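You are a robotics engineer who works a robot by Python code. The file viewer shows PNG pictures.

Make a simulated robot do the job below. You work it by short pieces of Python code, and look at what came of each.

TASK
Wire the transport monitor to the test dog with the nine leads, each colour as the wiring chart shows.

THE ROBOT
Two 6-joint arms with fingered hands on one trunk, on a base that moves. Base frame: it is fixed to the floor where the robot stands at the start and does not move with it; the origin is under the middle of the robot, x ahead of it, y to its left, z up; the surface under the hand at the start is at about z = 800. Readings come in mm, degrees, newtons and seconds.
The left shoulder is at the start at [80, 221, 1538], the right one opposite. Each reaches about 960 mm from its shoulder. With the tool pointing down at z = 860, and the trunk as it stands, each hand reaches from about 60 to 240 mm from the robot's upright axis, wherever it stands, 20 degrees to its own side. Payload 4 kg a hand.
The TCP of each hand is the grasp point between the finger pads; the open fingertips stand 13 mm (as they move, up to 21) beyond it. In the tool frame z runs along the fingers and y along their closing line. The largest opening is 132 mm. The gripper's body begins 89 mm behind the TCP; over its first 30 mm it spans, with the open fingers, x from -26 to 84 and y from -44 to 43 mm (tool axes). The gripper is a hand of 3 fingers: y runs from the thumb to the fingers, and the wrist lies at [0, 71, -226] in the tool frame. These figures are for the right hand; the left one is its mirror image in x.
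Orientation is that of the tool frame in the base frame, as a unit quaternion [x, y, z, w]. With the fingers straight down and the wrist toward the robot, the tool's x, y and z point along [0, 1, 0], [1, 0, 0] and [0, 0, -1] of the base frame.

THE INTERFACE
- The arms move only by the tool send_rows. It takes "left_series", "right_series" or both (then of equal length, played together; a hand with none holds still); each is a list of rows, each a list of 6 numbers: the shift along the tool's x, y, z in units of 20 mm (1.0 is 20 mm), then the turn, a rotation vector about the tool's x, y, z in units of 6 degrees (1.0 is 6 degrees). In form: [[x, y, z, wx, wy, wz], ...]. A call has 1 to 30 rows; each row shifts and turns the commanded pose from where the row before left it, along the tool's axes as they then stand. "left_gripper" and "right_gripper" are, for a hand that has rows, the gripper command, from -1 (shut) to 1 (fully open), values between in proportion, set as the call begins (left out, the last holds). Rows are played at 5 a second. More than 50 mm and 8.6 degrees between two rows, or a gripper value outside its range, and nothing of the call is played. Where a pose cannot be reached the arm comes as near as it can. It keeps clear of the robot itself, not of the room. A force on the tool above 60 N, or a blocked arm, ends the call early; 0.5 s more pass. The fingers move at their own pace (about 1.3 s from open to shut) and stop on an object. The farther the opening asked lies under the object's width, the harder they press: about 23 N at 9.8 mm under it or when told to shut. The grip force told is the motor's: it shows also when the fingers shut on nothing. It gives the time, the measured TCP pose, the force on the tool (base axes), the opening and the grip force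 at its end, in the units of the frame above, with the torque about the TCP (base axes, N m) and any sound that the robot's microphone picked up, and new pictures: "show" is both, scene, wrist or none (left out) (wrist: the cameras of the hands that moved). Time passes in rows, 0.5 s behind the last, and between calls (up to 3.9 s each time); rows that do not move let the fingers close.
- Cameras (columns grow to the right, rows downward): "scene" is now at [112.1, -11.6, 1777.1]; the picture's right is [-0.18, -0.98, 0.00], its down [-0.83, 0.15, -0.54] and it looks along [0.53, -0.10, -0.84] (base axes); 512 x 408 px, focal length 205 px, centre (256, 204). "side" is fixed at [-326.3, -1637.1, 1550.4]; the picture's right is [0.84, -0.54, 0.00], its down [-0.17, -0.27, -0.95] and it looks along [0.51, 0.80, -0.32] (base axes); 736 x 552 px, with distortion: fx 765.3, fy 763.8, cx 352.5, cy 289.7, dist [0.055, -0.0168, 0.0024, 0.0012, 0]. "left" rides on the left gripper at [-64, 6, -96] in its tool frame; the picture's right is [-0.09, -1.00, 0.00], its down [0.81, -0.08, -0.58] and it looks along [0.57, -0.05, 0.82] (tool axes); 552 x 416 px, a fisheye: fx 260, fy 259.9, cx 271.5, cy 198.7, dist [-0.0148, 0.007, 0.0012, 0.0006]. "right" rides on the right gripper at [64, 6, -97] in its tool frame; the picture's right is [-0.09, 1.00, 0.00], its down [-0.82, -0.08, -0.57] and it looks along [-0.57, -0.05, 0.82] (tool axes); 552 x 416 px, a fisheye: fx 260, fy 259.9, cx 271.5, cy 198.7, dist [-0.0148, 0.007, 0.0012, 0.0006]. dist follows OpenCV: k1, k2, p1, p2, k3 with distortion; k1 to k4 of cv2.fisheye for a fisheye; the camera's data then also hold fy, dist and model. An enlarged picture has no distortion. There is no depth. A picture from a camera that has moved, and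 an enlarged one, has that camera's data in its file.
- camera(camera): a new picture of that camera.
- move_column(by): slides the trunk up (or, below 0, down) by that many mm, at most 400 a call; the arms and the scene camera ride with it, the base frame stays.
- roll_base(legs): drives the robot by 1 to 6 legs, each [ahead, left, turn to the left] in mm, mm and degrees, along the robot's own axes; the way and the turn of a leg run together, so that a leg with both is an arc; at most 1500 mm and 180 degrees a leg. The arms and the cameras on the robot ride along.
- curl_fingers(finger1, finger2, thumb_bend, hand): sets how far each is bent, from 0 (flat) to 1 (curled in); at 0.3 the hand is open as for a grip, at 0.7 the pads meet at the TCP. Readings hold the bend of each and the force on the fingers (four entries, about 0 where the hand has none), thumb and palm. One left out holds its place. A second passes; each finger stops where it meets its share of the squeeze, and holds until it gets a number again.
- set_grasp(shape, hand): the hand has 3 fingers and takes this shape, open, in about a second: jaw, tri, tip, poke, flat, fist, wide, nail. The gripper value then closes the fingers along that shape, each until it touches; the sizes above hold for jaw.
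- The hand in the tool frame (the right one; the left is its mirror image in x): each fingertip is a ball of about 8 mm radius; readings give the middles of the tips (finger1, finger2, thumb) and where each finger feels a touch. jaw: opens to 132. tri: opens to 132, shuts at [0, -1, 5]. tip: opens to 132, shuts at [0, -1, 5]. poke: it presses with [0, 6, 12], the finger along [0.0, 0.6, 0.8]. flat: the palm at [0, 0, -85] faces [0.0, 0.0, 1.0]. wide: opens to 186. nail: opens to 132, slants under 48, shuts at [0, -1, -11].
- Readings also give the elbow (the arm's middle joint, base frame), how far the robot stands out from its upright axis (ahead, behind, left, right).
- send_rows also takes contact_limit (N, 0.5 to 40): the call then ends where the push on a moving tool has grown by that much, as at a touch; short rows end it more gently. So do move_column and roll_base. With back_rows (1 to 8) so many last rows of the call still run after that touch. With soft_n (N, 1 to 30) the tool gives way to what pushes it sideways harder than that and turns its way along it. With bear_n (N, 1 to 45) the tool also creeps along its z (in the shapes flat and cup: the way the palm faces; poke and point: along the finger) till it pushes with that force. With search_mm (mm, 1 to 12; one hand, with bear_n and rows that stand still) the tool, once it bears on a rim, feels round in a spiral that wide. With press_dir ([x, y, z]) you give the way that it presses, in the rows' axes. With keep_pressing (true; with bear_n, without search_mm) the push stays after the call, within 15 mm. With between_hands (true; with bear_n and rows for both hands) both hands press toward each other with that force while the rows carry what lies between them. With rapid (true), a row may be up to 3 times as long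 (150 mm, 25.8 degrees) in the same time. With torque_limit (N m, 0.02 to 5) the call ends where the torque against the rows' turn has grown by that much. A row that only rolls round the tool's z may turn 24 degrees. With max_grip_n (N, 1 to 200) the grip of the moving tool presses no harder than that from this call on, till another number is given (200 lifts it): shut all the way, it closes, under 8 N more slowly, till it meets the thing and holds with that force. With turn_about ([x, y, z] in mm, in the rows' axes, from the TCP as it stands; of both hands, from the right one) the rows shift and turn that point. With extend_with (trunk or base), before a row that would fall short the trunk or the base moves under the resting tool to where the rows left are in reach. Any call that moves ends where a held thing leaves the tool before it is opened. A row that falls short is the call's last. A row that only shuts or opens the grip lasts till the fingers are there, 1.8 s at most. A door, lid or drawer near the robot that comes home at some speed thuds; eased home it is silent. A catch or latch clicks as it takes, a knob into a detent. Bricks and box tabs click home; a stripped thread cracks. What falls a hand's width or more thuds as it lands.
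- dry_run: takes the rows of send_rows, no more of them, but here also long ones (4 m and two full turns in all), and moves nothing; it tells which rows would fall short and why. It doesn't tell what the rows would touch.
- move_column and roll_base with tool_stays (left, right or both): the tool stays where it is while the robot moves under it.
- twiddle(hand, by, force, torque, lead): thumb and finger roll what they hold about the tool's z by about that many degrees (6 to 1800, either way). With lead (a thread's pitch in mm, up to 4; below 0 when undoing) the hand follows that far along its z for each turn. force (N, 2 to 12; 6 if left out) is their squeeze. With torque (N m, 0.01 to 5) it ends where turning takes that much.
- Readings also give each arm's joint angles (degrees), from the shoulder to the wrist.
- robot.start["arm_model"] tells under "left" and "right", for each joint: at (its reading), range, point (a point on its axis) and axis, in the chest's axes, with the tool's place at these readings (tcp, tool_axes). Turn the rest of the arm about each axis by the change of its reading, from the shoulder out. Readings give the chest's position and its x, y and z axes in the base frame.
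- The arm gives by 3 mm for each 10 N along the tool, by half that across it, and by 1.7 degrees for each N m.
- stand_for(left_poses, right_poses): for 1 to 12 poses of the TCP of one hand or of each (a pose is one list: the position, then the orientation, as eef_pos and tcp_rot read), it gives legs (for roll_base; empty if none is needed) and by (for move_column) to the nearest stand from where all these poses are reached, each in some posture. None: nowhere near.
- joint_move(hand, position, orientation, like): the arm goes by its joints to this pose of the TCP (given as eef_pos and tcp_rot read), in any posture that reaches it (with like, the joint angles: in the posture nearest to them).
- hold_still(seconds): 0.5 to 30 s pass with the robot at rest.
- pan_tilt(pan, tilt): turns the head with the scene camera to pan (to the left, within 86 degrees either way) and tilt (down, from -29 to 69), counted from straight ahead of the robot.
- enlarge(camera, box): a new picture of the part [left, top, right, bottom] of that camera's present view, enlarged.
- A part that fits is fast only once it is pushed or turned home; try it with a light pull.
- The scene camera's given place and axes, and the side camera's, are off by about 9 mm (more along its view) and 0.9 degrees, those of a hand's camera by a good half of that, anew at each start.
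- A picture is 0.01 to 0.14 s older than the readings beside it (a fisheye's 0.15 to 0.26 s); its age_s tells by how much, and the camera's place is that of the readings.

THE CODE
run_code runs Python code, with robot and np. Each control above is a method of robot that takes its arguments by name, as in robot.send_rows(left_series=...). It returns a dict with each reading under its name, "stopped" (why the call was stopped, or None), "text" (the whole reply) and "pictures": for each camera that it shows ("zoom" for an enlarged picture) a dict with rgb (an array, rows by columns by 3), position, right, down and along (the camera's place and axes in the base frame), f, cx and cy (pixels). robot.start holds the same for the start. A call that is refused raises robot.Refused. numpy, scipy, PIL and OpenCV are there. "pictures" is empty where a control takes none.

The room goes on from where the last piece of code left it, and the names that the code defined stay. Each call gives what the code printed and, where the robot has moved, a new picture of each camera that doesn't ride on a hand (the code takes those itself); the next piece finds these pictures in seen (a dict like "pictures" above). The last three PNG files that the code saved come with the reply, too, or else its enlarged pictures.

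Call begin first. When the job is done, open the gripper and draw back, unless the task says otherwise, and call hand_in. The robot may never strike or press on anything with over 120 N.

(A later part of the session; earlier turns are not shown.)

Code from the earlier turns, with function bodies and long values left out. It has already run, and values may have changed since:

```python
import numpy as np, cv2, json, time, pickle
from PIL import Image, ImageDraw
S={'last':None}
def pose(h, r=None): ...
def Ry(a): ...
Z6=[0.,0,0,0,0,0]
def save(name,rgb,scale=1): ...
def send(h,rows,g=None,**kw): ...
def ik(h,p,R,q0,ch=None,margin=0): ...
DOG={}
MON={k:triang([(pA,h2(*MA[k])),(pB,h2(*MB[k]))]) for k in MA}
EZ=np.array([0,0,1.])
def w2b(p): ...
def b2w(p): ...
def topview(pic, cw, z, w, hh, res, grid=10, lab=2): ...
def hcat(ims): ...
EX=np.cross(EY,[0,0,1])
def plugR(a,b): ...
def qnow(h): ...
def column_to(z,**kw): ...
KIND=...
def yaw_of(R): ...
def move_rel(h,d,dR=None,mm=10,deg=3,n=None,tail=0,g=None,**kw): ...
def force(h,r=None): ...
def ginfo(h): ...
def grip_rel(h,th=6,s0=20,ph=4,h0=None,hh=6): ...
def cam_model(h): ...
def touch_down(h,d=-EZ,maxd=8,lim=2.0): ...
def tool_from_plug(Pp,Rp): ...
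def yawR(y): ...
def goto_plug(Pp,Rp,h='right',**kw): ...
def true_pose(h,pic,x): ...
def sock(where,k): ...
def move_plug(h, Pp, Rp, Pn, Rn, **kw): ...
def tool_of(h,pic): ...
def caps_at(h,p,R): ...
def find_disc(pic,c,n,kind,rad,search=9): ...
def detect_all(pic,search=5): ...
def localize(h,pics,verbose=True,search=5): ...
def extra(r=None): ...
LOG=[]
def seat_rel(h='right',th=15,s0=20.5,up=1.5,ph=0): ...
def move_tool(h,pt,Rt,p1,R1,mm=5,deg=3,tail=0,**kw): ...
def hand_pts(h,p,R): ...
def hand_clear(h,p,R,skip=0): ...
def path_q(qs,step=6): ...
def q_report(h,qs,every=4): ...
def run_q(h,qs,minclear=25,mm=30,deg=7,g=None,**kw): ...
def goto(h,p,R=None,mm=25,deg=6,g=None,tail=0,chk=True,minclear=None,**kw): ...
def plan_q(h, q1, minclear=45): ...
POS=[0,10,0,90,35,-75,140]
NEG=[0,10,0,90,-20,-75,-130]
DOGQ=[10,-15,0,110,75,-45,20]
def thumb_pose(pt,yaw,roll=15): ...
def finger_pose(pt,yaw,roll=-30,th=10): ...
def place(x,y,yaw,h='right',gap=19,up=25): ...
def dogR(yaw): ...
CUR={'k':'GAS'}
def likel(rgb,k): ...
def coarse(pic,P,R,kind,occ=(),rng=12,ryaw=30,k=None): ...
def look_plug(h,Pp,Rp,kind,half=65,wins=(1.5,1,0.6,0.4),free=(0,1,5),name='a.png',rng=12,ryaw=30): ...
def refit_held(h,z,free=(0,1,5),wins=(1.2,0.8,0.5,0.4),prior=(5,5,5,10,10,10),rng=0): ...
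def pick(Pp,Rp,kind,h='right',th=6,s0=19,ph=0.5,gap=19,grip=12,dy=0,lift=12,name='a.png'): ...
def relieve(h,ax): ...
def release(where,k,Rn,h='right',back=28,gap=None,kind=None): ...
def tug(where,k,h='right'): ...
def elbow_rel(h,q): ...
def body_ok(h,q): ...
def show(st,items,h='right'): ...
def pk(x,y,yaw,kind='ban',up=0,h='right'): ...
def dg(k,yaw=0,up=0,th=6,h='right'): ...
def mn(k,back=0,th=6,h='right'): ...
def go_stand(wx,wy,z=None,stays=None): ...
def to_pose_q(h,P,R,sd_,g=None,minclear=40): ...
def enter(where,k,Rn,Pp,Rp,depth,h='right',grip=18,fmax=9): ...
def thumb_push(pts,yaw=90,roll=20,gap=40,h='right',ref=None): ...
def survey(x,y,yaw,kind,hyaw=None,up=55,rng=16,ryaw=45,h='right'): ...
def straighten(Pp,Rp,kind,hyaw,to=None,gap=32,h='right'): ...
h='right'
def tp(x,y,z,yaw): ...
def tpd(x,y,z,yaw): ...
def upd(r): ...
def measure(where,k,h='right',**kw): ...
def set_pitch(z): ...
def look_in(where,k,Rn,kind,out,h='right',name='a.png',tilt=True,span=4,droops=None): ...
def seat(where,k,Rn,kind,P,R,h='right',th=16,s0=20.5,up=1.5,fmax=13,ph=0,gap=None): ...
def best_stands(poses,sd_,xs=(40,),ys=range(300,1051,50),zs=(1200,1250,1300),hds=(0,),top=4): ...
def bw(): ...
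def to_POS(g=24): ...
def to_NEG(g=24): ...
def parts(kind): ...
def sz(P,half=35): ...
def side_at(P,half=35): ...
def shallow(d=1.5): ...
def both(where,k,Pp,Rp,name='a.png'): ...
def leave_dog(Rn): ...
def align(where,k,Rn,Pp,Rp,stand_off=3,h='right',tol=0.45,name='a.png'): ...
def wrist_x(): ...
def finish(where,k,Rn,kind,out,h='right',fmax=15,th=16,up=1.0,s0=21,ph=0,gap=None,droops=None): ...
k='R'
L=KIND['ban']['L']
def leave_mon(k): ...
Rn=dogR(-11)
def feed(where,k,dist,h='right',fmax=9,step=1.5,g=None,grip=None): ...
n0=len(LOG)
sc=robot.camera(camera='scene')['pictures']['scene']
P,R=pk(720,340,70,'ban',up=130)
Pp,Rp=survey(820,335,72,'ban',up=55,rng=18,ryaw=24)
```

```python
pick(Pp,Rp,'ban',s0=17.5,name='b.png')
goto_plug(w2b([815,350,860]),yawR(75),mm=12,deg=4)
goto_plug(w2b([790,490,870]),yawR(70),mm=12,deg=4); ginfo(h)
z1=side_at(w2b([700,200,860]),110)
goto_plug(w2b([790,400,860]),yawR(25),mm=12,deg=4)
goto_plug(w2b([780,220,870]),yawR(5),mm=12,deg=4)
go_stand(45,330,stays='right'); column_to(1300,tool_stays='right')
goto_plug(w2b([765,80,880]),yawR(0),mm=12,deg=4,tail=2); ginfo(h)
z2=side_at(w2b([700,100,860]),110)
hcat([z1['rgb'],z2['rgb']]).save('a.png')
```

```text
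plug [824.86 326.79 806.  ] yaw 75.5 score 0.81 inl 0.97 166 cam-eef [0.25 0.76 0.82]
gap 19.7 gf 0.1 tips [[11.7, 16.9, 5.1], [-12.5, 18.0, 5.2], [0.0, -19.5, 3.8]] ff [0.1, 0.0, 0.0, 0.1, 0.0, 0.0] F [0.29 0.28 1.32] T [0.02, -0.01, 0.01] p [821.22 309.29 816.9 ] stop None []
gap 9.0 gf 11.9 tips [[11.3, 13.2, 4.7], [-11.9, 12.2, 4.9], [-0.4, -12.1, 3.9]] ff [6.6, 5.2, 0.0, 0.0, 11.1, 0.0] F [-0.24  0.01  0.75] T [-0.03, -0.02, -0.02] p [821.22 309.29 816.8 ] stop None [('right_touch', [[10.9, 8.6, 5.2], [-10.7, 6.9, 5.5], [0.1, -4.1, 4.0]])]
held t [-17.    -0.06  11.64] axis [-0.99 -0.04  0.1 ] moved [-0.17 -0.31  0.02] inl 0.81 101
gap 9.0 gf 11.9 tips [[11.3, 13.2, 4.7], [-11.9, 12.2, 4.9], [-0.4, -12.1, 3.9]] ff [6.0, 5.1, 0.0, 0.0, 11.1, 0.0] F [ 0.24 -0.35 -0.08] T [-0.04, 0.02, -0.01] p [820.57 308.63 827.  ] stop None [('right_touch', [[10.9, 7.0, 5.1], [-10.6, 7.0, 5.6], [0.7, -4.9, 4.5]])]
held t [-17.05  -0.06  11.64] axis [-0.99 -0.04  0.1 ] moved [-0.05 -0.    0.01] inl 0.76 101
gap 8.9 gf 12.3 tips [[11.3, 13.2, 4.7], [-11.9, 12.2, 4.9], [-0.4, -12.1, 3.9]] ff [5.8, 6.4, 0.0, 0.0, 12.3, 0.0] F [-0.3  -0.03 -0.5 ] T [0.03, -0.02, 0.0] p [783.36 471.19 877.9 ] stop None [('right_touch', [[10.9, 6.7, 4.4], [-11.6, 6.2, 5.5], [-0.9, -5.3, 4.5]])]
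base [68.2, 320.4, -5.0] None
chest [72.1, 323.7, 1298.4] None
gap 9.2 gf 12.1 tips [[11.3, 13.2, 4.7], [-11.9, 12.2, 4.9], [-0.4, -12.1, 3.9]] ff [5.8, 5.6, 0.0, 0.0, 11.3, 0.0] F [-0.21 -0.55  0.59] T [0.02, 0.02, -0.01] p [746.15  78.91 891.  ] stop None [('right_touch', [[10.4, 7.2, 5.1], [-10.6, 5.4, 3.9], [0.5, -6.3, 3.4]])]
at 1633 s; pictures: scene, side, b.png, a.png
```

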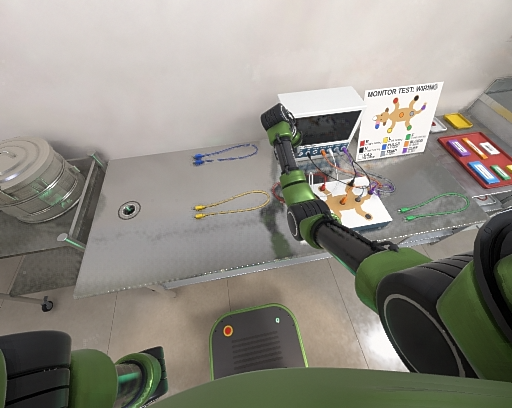

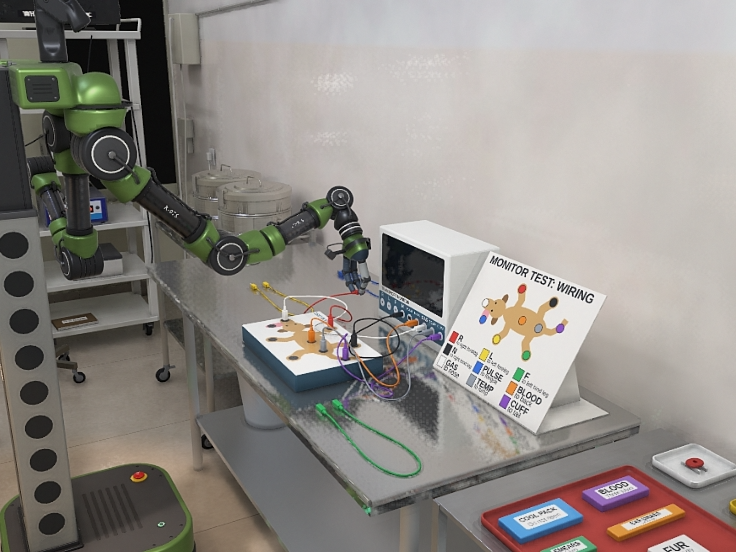

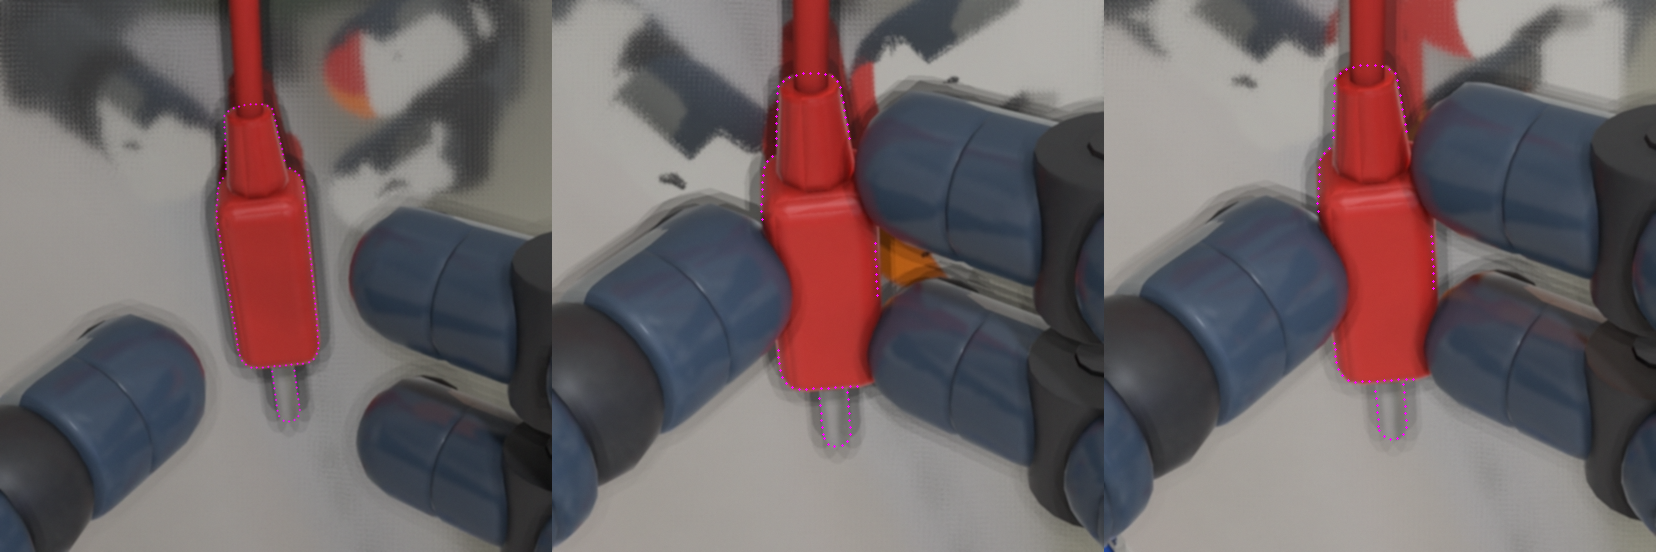

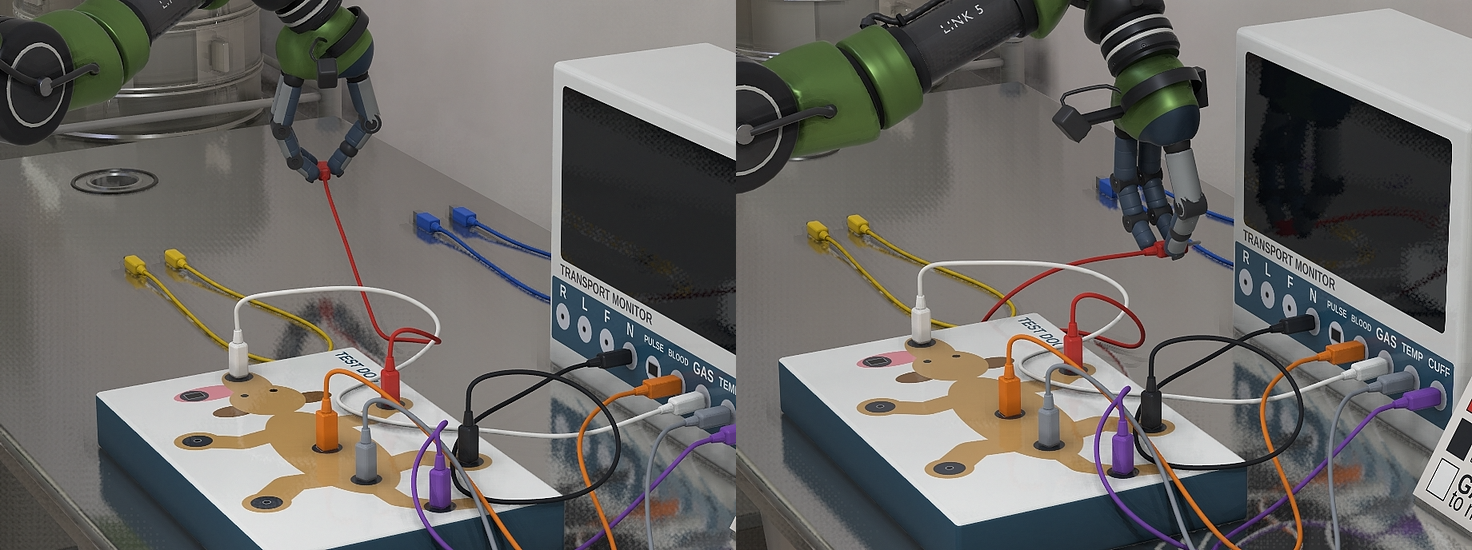

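```python
Rn=plugR(EX,EZ); Rt_=Rn@Ry(-3); shallow(1.2)
goto_plug(MON[k]-EX*18-Rt_[:,0]*L,Rt_,mm=6,deg=3,tail=3); ginfo(h)
Pp,Rp,tip=measure('m',k,wins=(3,2,1,0.5,0.4),name=None); both('m',k,Pp,Rp); print(wrist_x(),qnow(h))
```

```text
gap 9.1 gf 12.3 tips [[12.0, 12.2, 4.5], [-11.9, 12.2, 4.9], [-0.4, -12.1, 3.9]] ff [6.4, 5.3, 0.0, 0.1, 11.6, 0.0] F [ 0.14 -0.45  0.11] T [0.0, 0.02, -0.01] p [758.86  55.43 857.2 ] stop None [('right_touch', [[9.6, 6.9, 5.3], [-11.1, 6.8, 5.2], [-0.1, -6.2, 3.9]])]
loc ['mR', 'mPULSE', 'mR*', 'mL*'] [ 0.63  0.51 -0.17] [ 0.01 -0.01 -0.02 -0.33 -0.45] sd [0.36 0.29 0.34] rms 0.47
held t [-16.32  -0.32  10.45] axis [-0.99 -0.04  0.1 ] moved [-0.11 -0.26  0.01] inl 0.88 86
socket - tip (work) [16.67  0.85  0.59] axis [1.   0.   0.05] top [-0.05  0.    1.  ] cam-eef [ 0.76 -0.12 -0.84]
[ 721.54  124.2  1080.79] [ -1.4  37.4   0.   68.6 -39.7 -94.8 -94.9]
at 1636 s; pictures: scene, side, a.png
```

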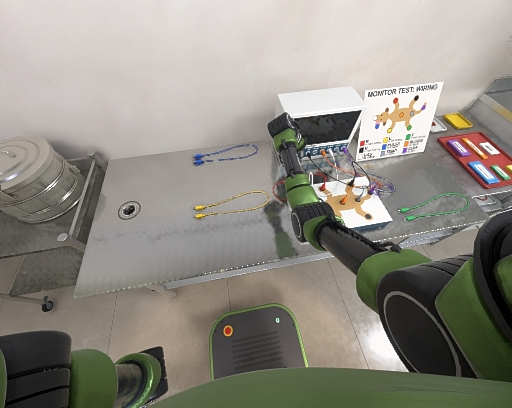

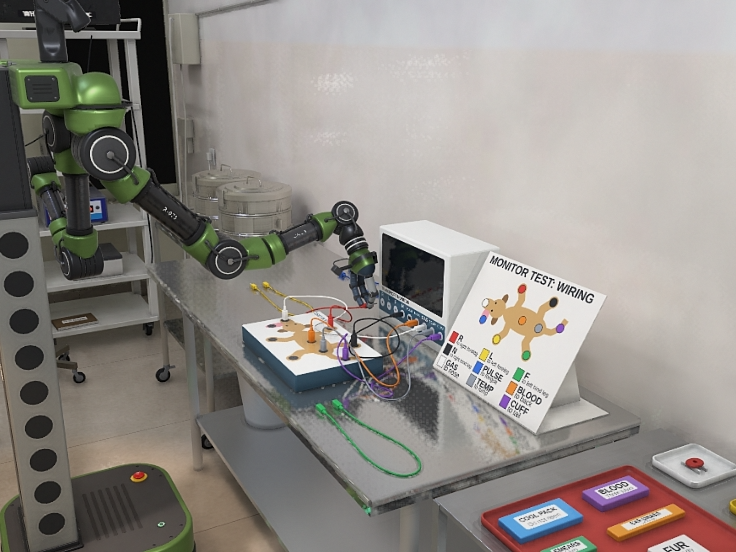

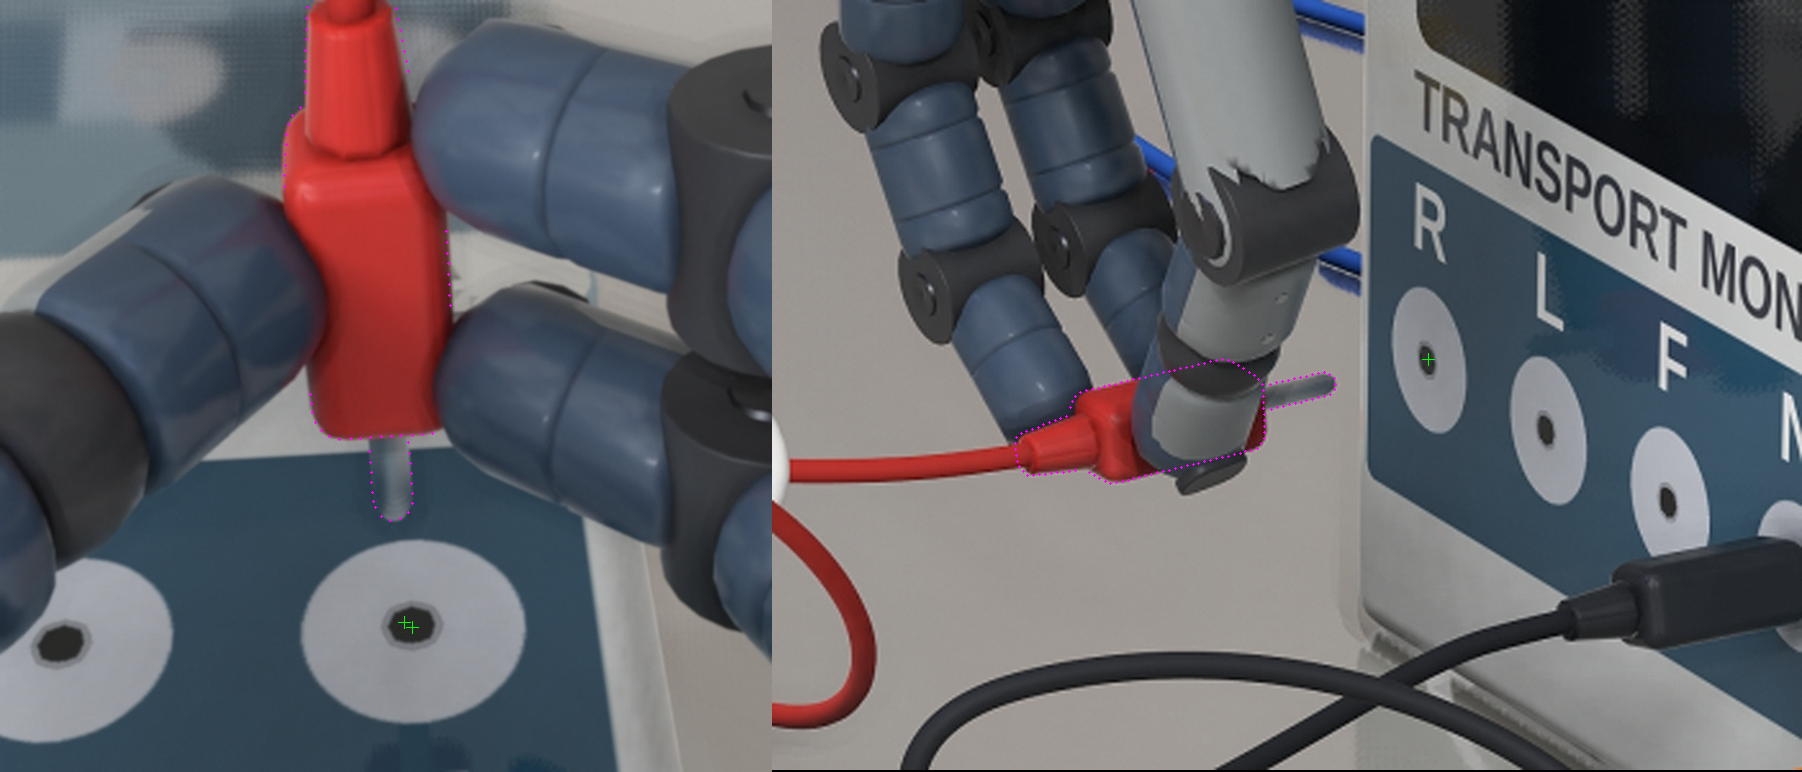

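```python
Pp,Rp,tip=enter('m',k,Rt_,Pp,Rp,depth=7.5,grip=16,fmax=7); print(wrist_x()); Image.open('a.png').save('b.png')
d=(tip-MON[k])@EX
if d>5.5: out=finish('m',k,Rn,'ban',out=L-d,fmax=22,droops=[-2,0,-4])
```

```text
loc ['mR', 'mPULSE', 'mR*'] [ 0.53  0.79 -0.23] [ 0.   -0.    0.04 -0.53 -0.45] sd [0.43 0.29 0.39] rms 0.46
held t [-16.41  -0.29  10.46] axis [-0.99 -0.04  0.1 ] moved [-0.09  0.03  0.01] inl 0.89 85
socket - tip (work) [ 2.4   0.02 -0.39] axis [1.   0.   0.05] top [-0.05  0.    1.  ] cam-eef [ 0.   -0.73 -0.24]
feed (mm, axial N, side N) [(1.5, 0.1, 0.5), (3.0, -0.1, 0.1), (4.5, -0.1, 0.1), (5.9, 1.6, 0.7)]
loc ['mPULSE', 'mR*'] [ 0.7  -0.52 -0.23] [-0.01 -0.01  0.02 -0.14 -0.09] sd [0.52 0.28 0.48] rms 0.25
held t [-16.1   -0.69  10.42] axis [-0.99 -0.06  0.1 ] moved [ 0.31 -0.39 -0.04] inl 0.86 85
socket - tip (work) [-3.21  0.07  0.15] axis [ 1.   -0.02  0.05] top [-0.05  0.    1.  ] cam-eef [ 0.9  -0.07 -0.04]
feed (mm, axial N, side N) [(1.5, 2.7, 0.9), (3.0, 3.6, 0.9), (4.5, 3.5, 1.5), (6.0, 3.2, 1.3), (6.3, 5.0, 1.1)]
gap 9.4 gf 16.3 tips [[12.1, 13.4, 5.3], [-11.9, 12.2, 4.9], [-0.4, -12.1, 3.9]] ff [8.3, 6.8, 0.0, 0.0, 16.2, 0.0] F [-4.97 -0.75  0.82] T [0.0, 0.03, -0.05] p [784.53  58.1  857.  ] stop None [('right_touch', [[11.1, 6.6, 4.1], [-11.6, 6.0, 4.0], [0.2, -5.5, 4.0]])]
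loc ['mPULSE', 'mR*'] [ 0.78 -0.11 -0.18] [-0.   -0.01  0.02 -0.14 -0.09] sd [0.51 0.28 0.48] rms 0.23
held t [-15.52  -0.6   10.36] axis [-0.98 -0.06  0.18] moved [ 0.58  0.09 -0.06] inl 0.81 88
socket - tip (work) [-6.85  0.03  1.23] axis [ 1.   -0.02 -0.03] top [0.03 0.   1.  ] cam-eef [-0.58 -1.29 -0.07]
[ 747.35  126.91 1080.61]
loc ['mF', 'mR*'] [ 0.52 -0.42 -0.74] [-0.01  0.    0.02 -0.31 -0.19] sd [0.62 0.35 0.67] rms 0.34
[(-2, 0.75, 7.1), (0, 0.8, 7.5), (-4, 0.71, 6.8)]
stands off 7.51 side 0.05 roll -6 droop 0 yaw -1.2 inl 0.8
loc ['mF', 'mPULSE', 'mR*'] [ 1.14 -0.54  1.21] [ 0.   -0.04 -0.05 -0.22 -0.08] sd [0.63 0.31 0.55] rms 0.58
gap 18.3 gf 0.1 tips [[11.5, 15.6, 4.6], [-11.8, 17.0, 5.0], [-0.5, -18.0, 3.9]] ff [0.0, 0.0, 0.0, 0.1, 0.1, 0.0] F [ 0.23 -0.03  0.13] T [0.03, -0.01, -0.02] p [777.7   54.68 855.1 ] stop None []
gap 9.2 gf 20.2 tips [[11.9, 10.5, 4.0], [-11.7, 12.7, 5.1], [-0.1, -10.4, 2.6]] ff [8.2, 9.5, 0.0, 0.1, 16.6, 0.1] F [-0.4   0.48  0.15] T [-0.01, 0.01, 0.02] p [777.57  55.07 855.1 ] stop None [('right_touch', [[8.7, 7.2, 3.9], [-11.2, 8.7, 5.2], [0.4, -3.7, 2.7]])]
NOTE ['heard: snap']
feed (mm, axial N, side N) [(1.5, 2.2, 1.2), (3.0, 4.4, 1.8), (4.5, 6.0, 1.1), (6.0, 8.5, 0.9), (7.5, 9.8, 0.7), (9.0, 8.6, 0.8), (10.5, 9.0, 0.4), 'snap', (12.0, 10.7, 0.7), (13.5, 13.7, 1.2), (15.0, 16.8, 1.5)]
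gap 9.3 gf 19.5 tips [[11.8, 11.5, 4.5], [-11.7, 12.7, 5.1], [-0.1, -10.4, 2.6]] ff [13.7, 10.2, 0.0, 0.1, 19.1, 0.1] F [-16.84   0.49   1.38] T [0.03, 0.12, 0.09] p [786.32  55.94 854.7 ] stop None [('right_touch', [[8.0, 8.3, 4.7], [-11.1, 8.1, 4.8], [0.0, -3.4, 2.0]])]
loc ['mF', 'mR*'] [ 0.81  0.19 -0.93] [-0.01  0.01  0.05 -0.41 -0.45] sd [0.69 0.35 0.65] rms 0.51
[(0, 0.73, 0.4)]
stands off 0.37 side 0.21 roll -3 droop 0 yaw -0.2 inl 0.73
sounds [(1667.7, ['heard: snap'])]
at 1678 s; pictures: scene, side, b.png, a.png
```

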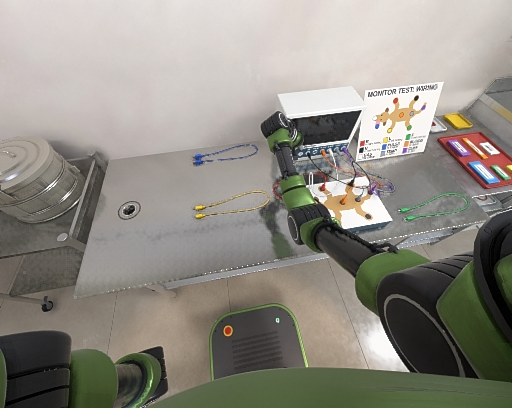

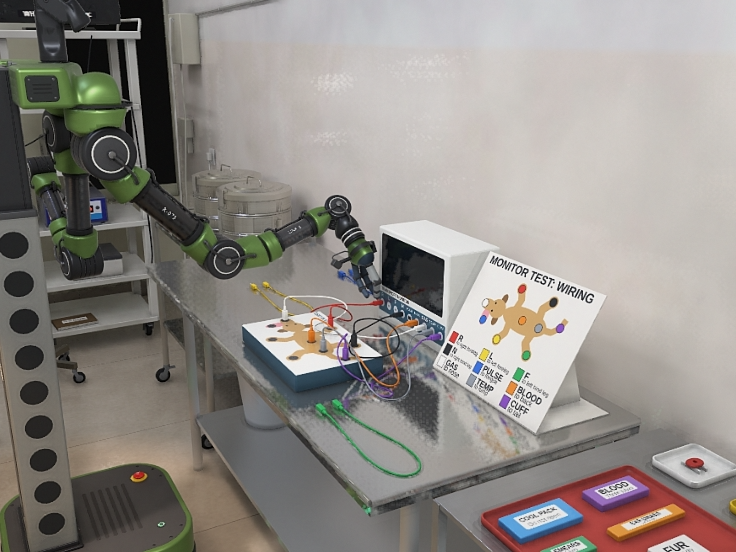

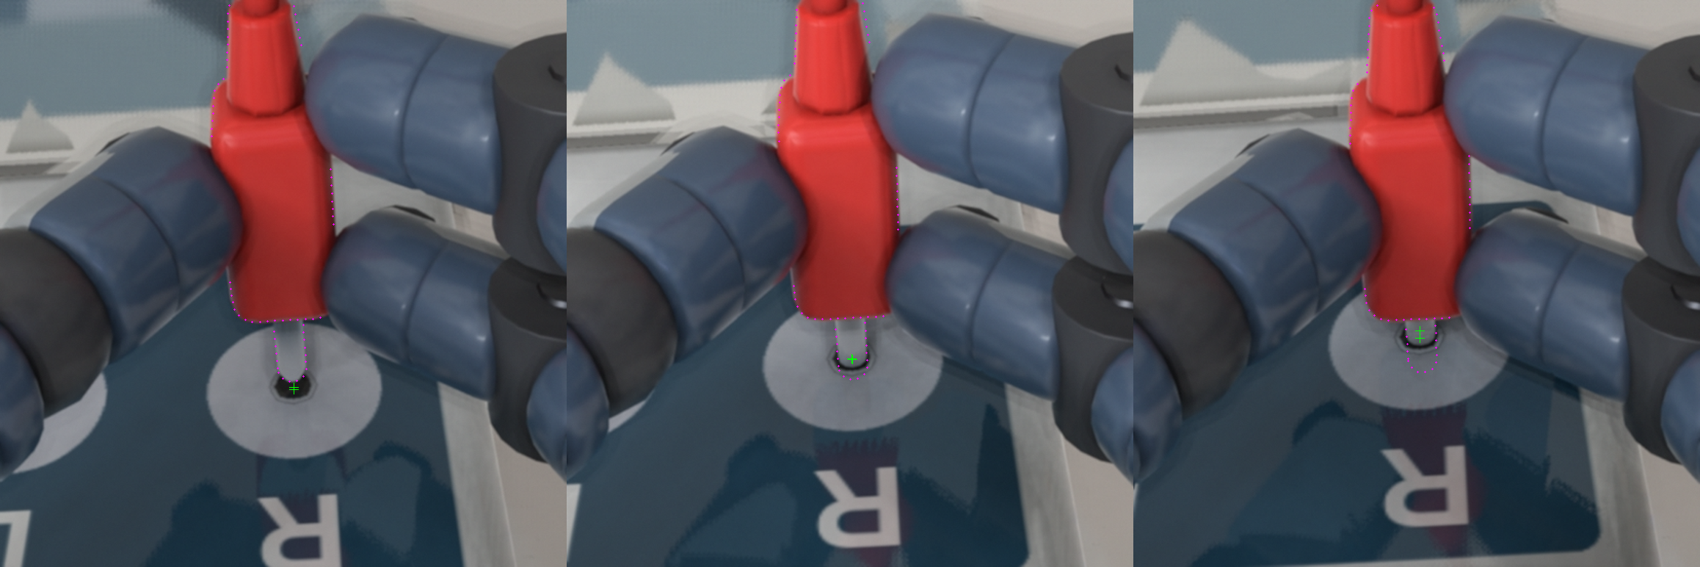

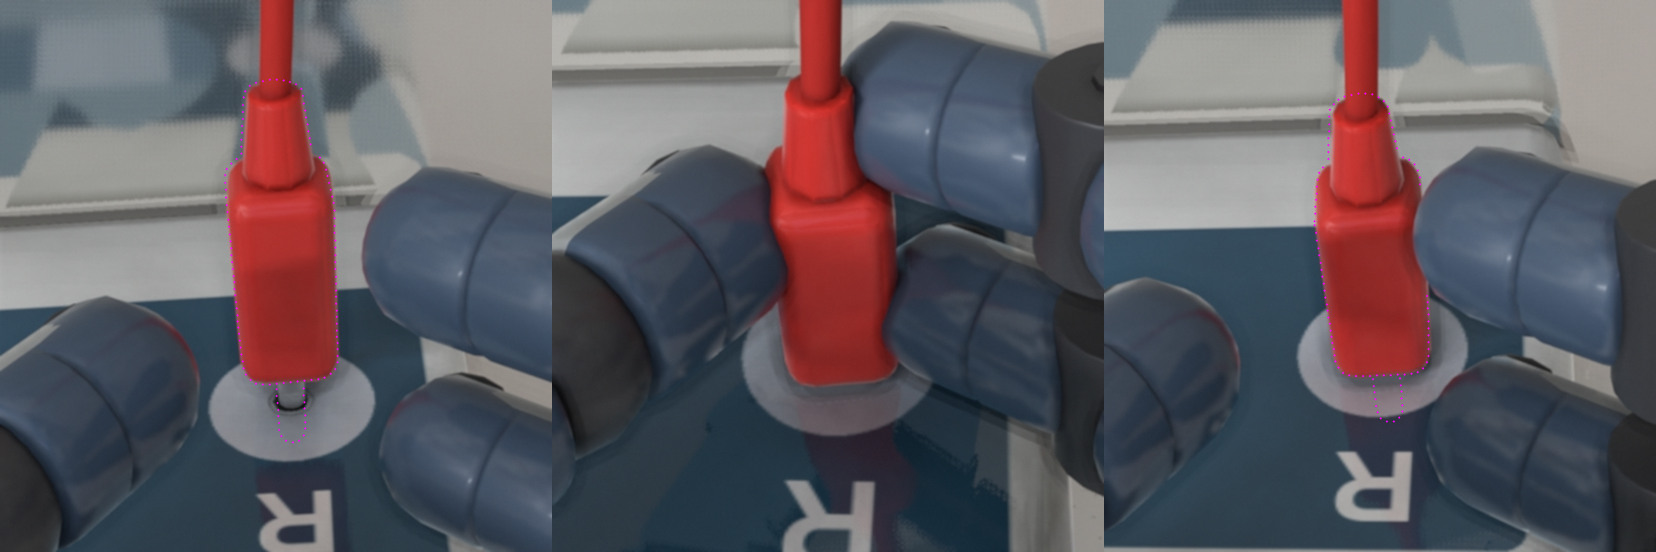

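```python
leave_mon(k)
best_stands([pk(886,477,90,'rect'),pk(886,477,90,'rect',up=50)],POS,xs=(125,),top=3)
column_to(1340); go_stand(-10,330); to_POS()
go_stand(0,850); go_stand(125,900)
print(S['last']['stands out'],b2w(pose('left')[0]),b2w(S['last']['left_elbow']))
P,R=pk(800,490,90,'rect',up=120); goto(h,P,R); column_to(1250,tool_stays='right')
CUR['k']='PULSE'; k='PULSE'; L=KIND['rect']['L']
Pp,Rp=survey(887,477,90,'rect',up=45,rng=10,ryaw=12); print(qnow(h))
```

```text
(15, 115, 125, 950, 1200, 0, array([ 26.,  58.,  40.,  22., -64., 153.]))
    (13, 115, 125, 900, 1250, 0, array([ 22.,  51.,  44.,  21., -61., 156.]))
    (11, 115, 125, 900, 1200, 0, array([ 22.,  52.,  51.,  19., -68., 159.]))
chest [72.5, 324.0, 1339.4] None
base [20.6, 330.1, -5.0] None
plan clear 71
q [  32.2   23.6    0.   115.    24.6 -104.7  163.8] min clear 71
base [68.6, 842.2, -4.3] None
base [207.8, 883.1, -5.0] None
[584.0, 290.0, 781.0, 533.0] [ 175.69 1612.85 1082.5 ] [ 203.94 1158.98  964.3 ]
chest [210.3, 884.7, 1251.2] None
plug [890.06 477.   806.  ] yaw 90.0 score 0.84 inl 0.94 181 cam-eef [-0.73 -0.14 -0.55]
[ 22.8  51.1   0.   51.9  20.3 -68.3 157.8]
at 1712 s; pictures: scene, side, a.png
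```

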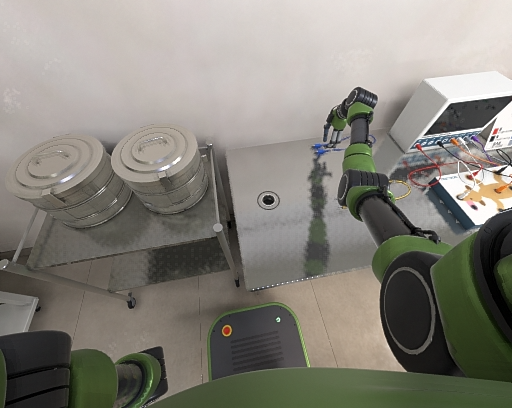

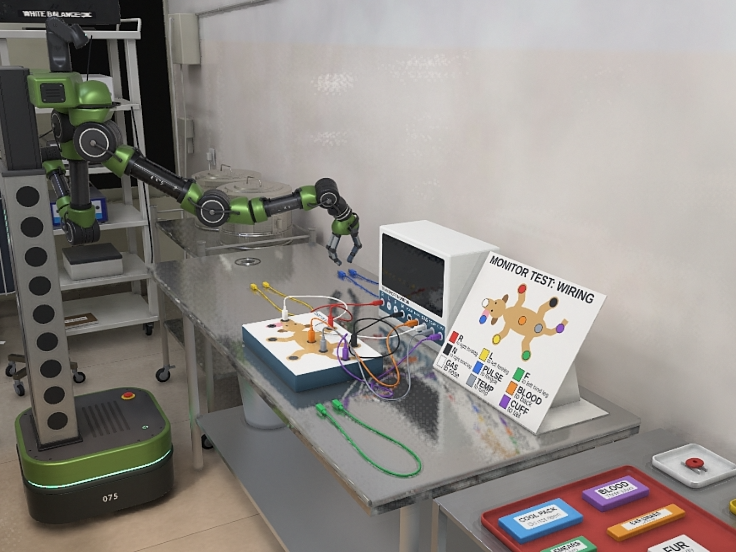

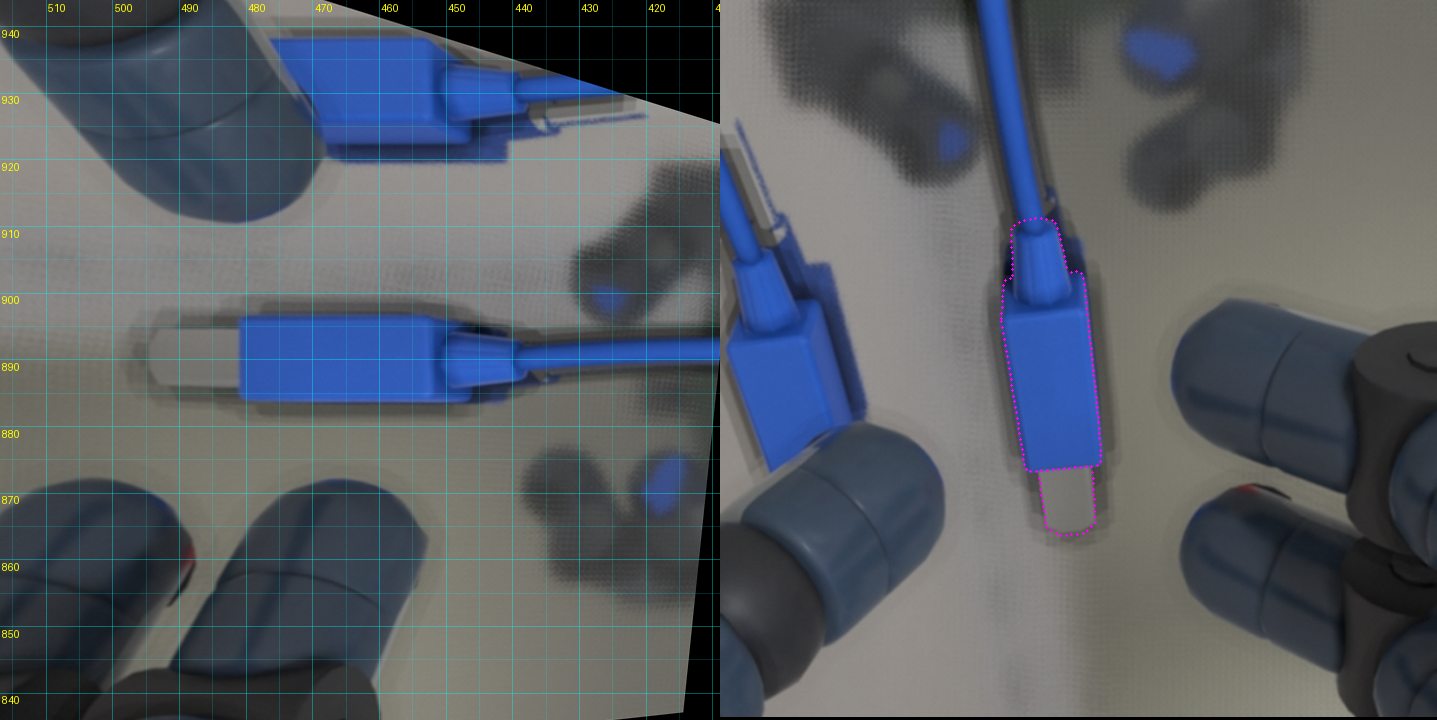

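```python
for st in [(-150,320,1320),(-150,380,1320),(-120,420,1320)]: show(st,[('y%d'%y,dg('PULSE',y,up=u),DOGQ) for y,u in [(0,0),(0,130)]])
pick(Pp,Rp,'rect',s0=16,name='b.png')
goto_plug(w2b([865,480,880]),yawR(95),mm=12,deg=4)
goto_plug(w2b([740,480,890]),yawR(100),mm=15,deg=4)
go_stand(40,900,1320)
q1,e=ik(h,*tpd(620,490,990,-6),DOGQ); print(e); run_q(h,[q1],mm=20,deg=6)
go_stand(-20,650); ginfo(h)
z1=side_at(w2b([680,250,880]),100)
go_stand(-110,470); ginfo(h)
z2=side_at(w2b([680,250,880]),100)
hcat([z1['rgb'],z2['rgb']]).save('a.png')
```

```text
stand (-150, 320, 1320)
    y0 [ 22.  -6.  93.  86. -61.   3.] err 0.0 margin 51 arm 104 body 63
    y0 [ 22.  -6. 114.  75. -65.  27.] err 0.0 margin 33 arm 202 body 67
stand (-150, 380, 1320)
    y0 [ 31.  -2.  89.  86. -70.   2.] err 0.0 margin 45 arm 104 body 87
    y0 [ 31.  -2. 110.  79. -73.  25.] err 0.0 margin 37 arm 202 body 90
stand (-120, 420, 1320)
    y0 [ 39.  -2.  89.  86. -78.   2.] err 0.1 margin 37 arm 104 body 83
    y0 [ 38.  -2. 110.  82. -80.  24.] err 0.0 margin 35 arm 202 body 86
plug [889.59 477.39 806.  ] yaw 90.0 score 0.75 inl 0.93 169 cam-eef [ 0.23  0.31 -1.79]
gap 18.9 gf 0.1 tips [[11.8, 16.3, 4.9], [-11.9, 17.1, 4.8], [-0.2, -19.7, 3.9]] ff [1.6, 0.0, 0.1, 0.0, 0.1, 0.0] F [-0.42  0.53  2.41] T [0.0, 0.04, -0.03] p [889.52 461.47 816.7 ] stop None [('right_touch', [[16.0, 15.6, 14.0], None, None])]
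gap 9.9 gf 11.9 tips [[12.4, 11.7, 4.6], [-11.6, 11.6, 5.3], [-0.6, -12.3, 3.1]] ff [6.3, 5.6, 0.0, 0.0, 11.1, 0.0] F [-0.4   0.05  1.84] T [0.03, 0.03, -0.04] p [889.22 461.54 816.2 ] stop None [('right_touch', [[12.3, 7.3, 6.0], [-10.8, 5.4, 5.4], [0.1, -5.8, 4.1]])]
held t [-16.02  -0.39  11.53] axis [-0.99 -0.02  0.1 ] moved [-0.69 -0.64  0.07] inl 0.77 111
gap 9.9 gf 12.7 tips [[12.4, 11.7, 4.6], [-11.6, 11.6, 5.3], [-0.6, -12.3, 3.1]] ff [5.2, 5.5, 0.0, 0.1, 11.0, 0.0] F [0.02 0.32 0.29] T [0.0, -0.02, 0.0] p [889.1  460.53 827.  ] stop None [('right_touch', [[11.5, 7.5, 4.5], [-10.7, 6.0, 5.0], [0.4, -5.3, 4.0]])]
held t [-16.    -0.36  11.53] axis [-0.99 -0.02  0.1 ] moved [ 0.03  0.02 -0.  ] inl 0.75 111
base [119.5, 893.7, -5.4] None
chest [122.2, 894.3, 1320.4] None
0.000329529252094553
q [ 41.7  -3.1   0.  114.3  79.3 -78.3  25.9] min clear 102
base [39.4, 644.0, -5.0] None
gap 9.2 gf 12.0 tips [[12.4, 11.7, 4.6], [-11.9, 11.1, 4.8], [0.4, -13.8, 4.0]] ff [4.9, 6.4, 0.0, 0.0, 11.2, 0.0] F [-0.67 -0.36 -0.4 ] T [0.02, 0.01, -0.01] p [ 559.7   242.17 1007.2 ] stop None [('right_touch', [[12.0, 6.9, 3.2], [-11.0, 6.3, 4.2], [0.3, -5.8, 3.6]])]
base [-66.5, 481.0, -4.4] None
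gap 9.2 gf 11.9 tips [[12.4, 11.7, 4.6], [-11.9, 11.1, 4.8], [0.4, -13.8, 4.0]] ff [4.8, 6.5, 0.1, 0.1, 11.2, 0.0] F [-0.13  0.39 -0.3 ] T [-0.01, 0.02, 0.0] p [ 468.65   65.59 1004.7 ] stop None [('right_touch', [[12.0, 7.1, 4.2], [-11.6, 6.0, 5.3], [0.0, -5.2, 3.9]])]
at 1742 s; pictures: scene, side, b.png, a.png
```

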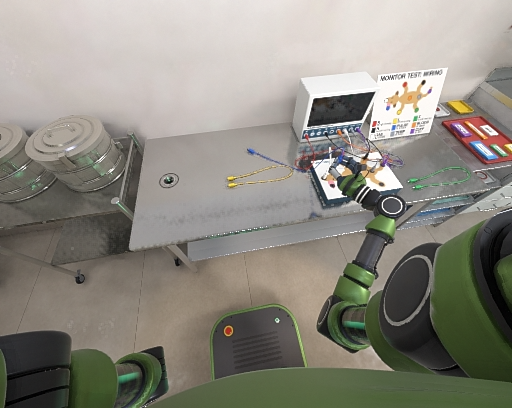

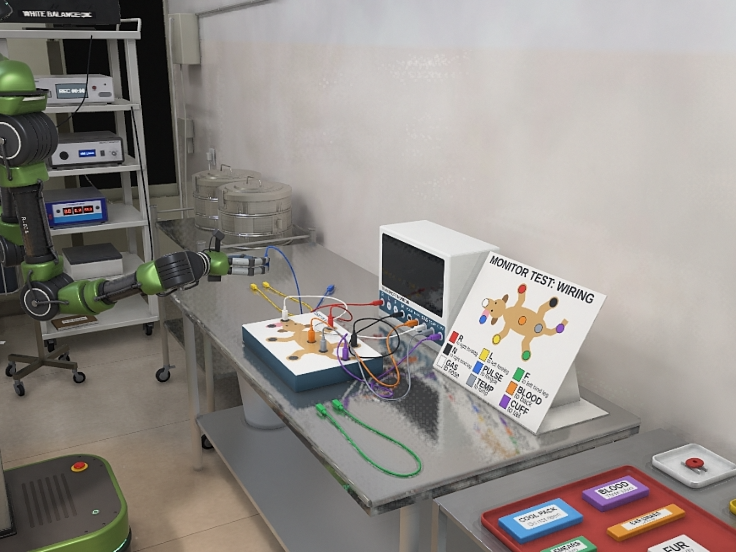

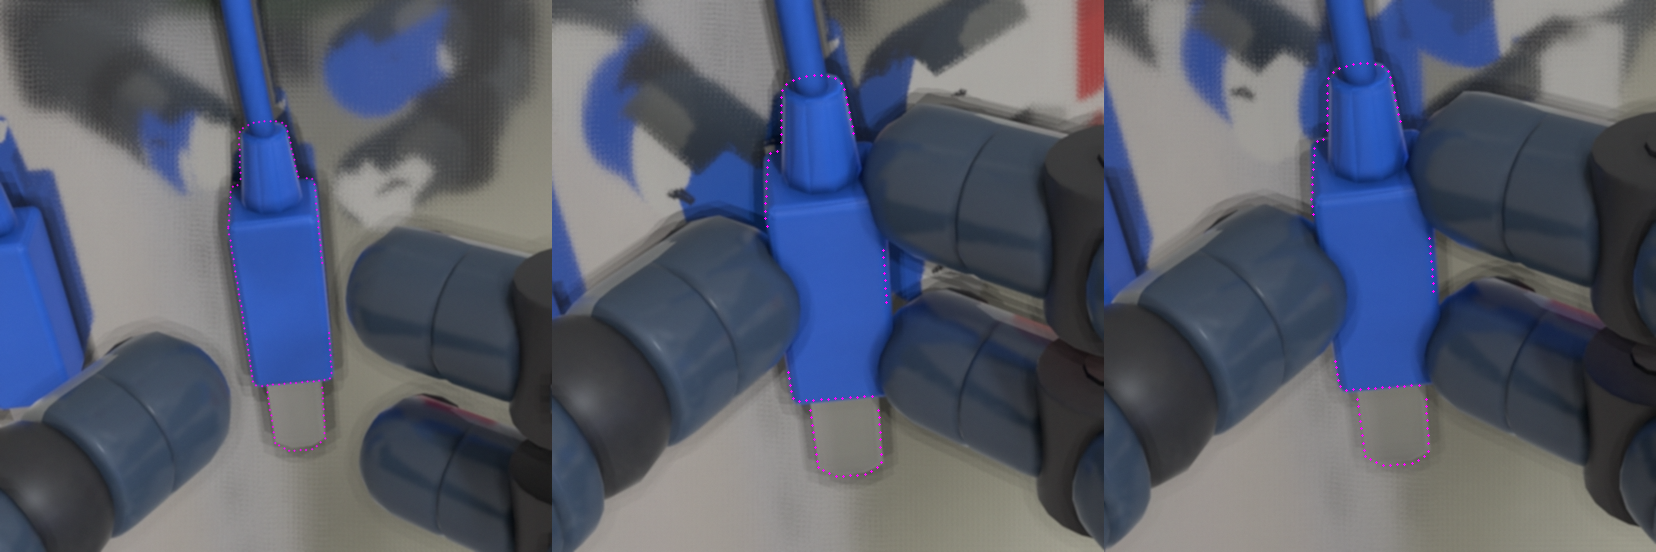

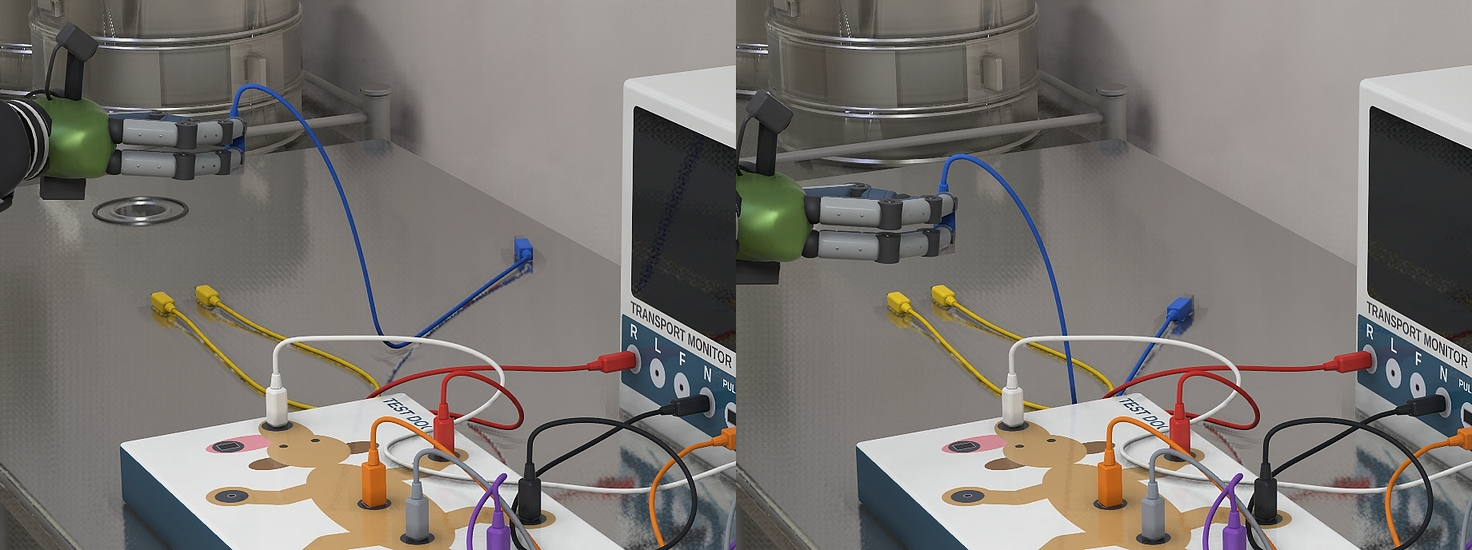

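```python
go_stand(-140,350,stays='right')
Rn=dogR(0); shallow(1.5)
goto_plug(DOG[k]+EZ*(L+70)-EX*5,Rn,mm=15,deg=4)
goto_plug(DOG[k]+EZ*(L+20),Rn,mm=6,tail=3); ginfo(h)
Pp,Rp,tip=measure('d',k,wins=(3,2,1,0.5,0.4),free=(0,1,3,5),prior=(5,5,5,5,5,10),name='b.png'); both('d',k,Pp,Rp)
```

```text
base [-101.8, 357.9, -4.4] None
gap 9.2 gf 12.7 tips [[12.4, 11.7, 4.6], [-11.9, 11.1, 4.8], [0.4, -13.8, 4.0]] ff [5.0, 6.3, 0.1, 0.1, 11.2, 0.0] F [ 0.17 -0.29 -0.29] T [0.0, -0.03, 0.0] p [466.81  40.94 894.  ] stop None [('right_touch', [[11.2, 7.0, 3.8], [-11.1, 6.1, 4.7], [-0.4, -6.1, 4.5]])]
loc ['dF', 'dPULSE', 'dPULSE*'] [2.7  0.67 1.36] [-0.02 -0.06  0.06 -0.47 -0.46] sd [0.47 0.32 0.44] rms 0.83
held t [-14.91  -0.69  10.02] axis [-0.99 -0.04  0.1 ] moved [ 0.03 -0.33 -0.01] inl 0.82 101
socket - tip (work) [  1.21  -0.75 -18.95] axis [-0.    0.02 -1.  ] top [-1.    0.04  0.  ] cam-eef [ 0.29  0.29 -0.19]
at 1749 s; pictures: scene, side, b.png, a.png
```

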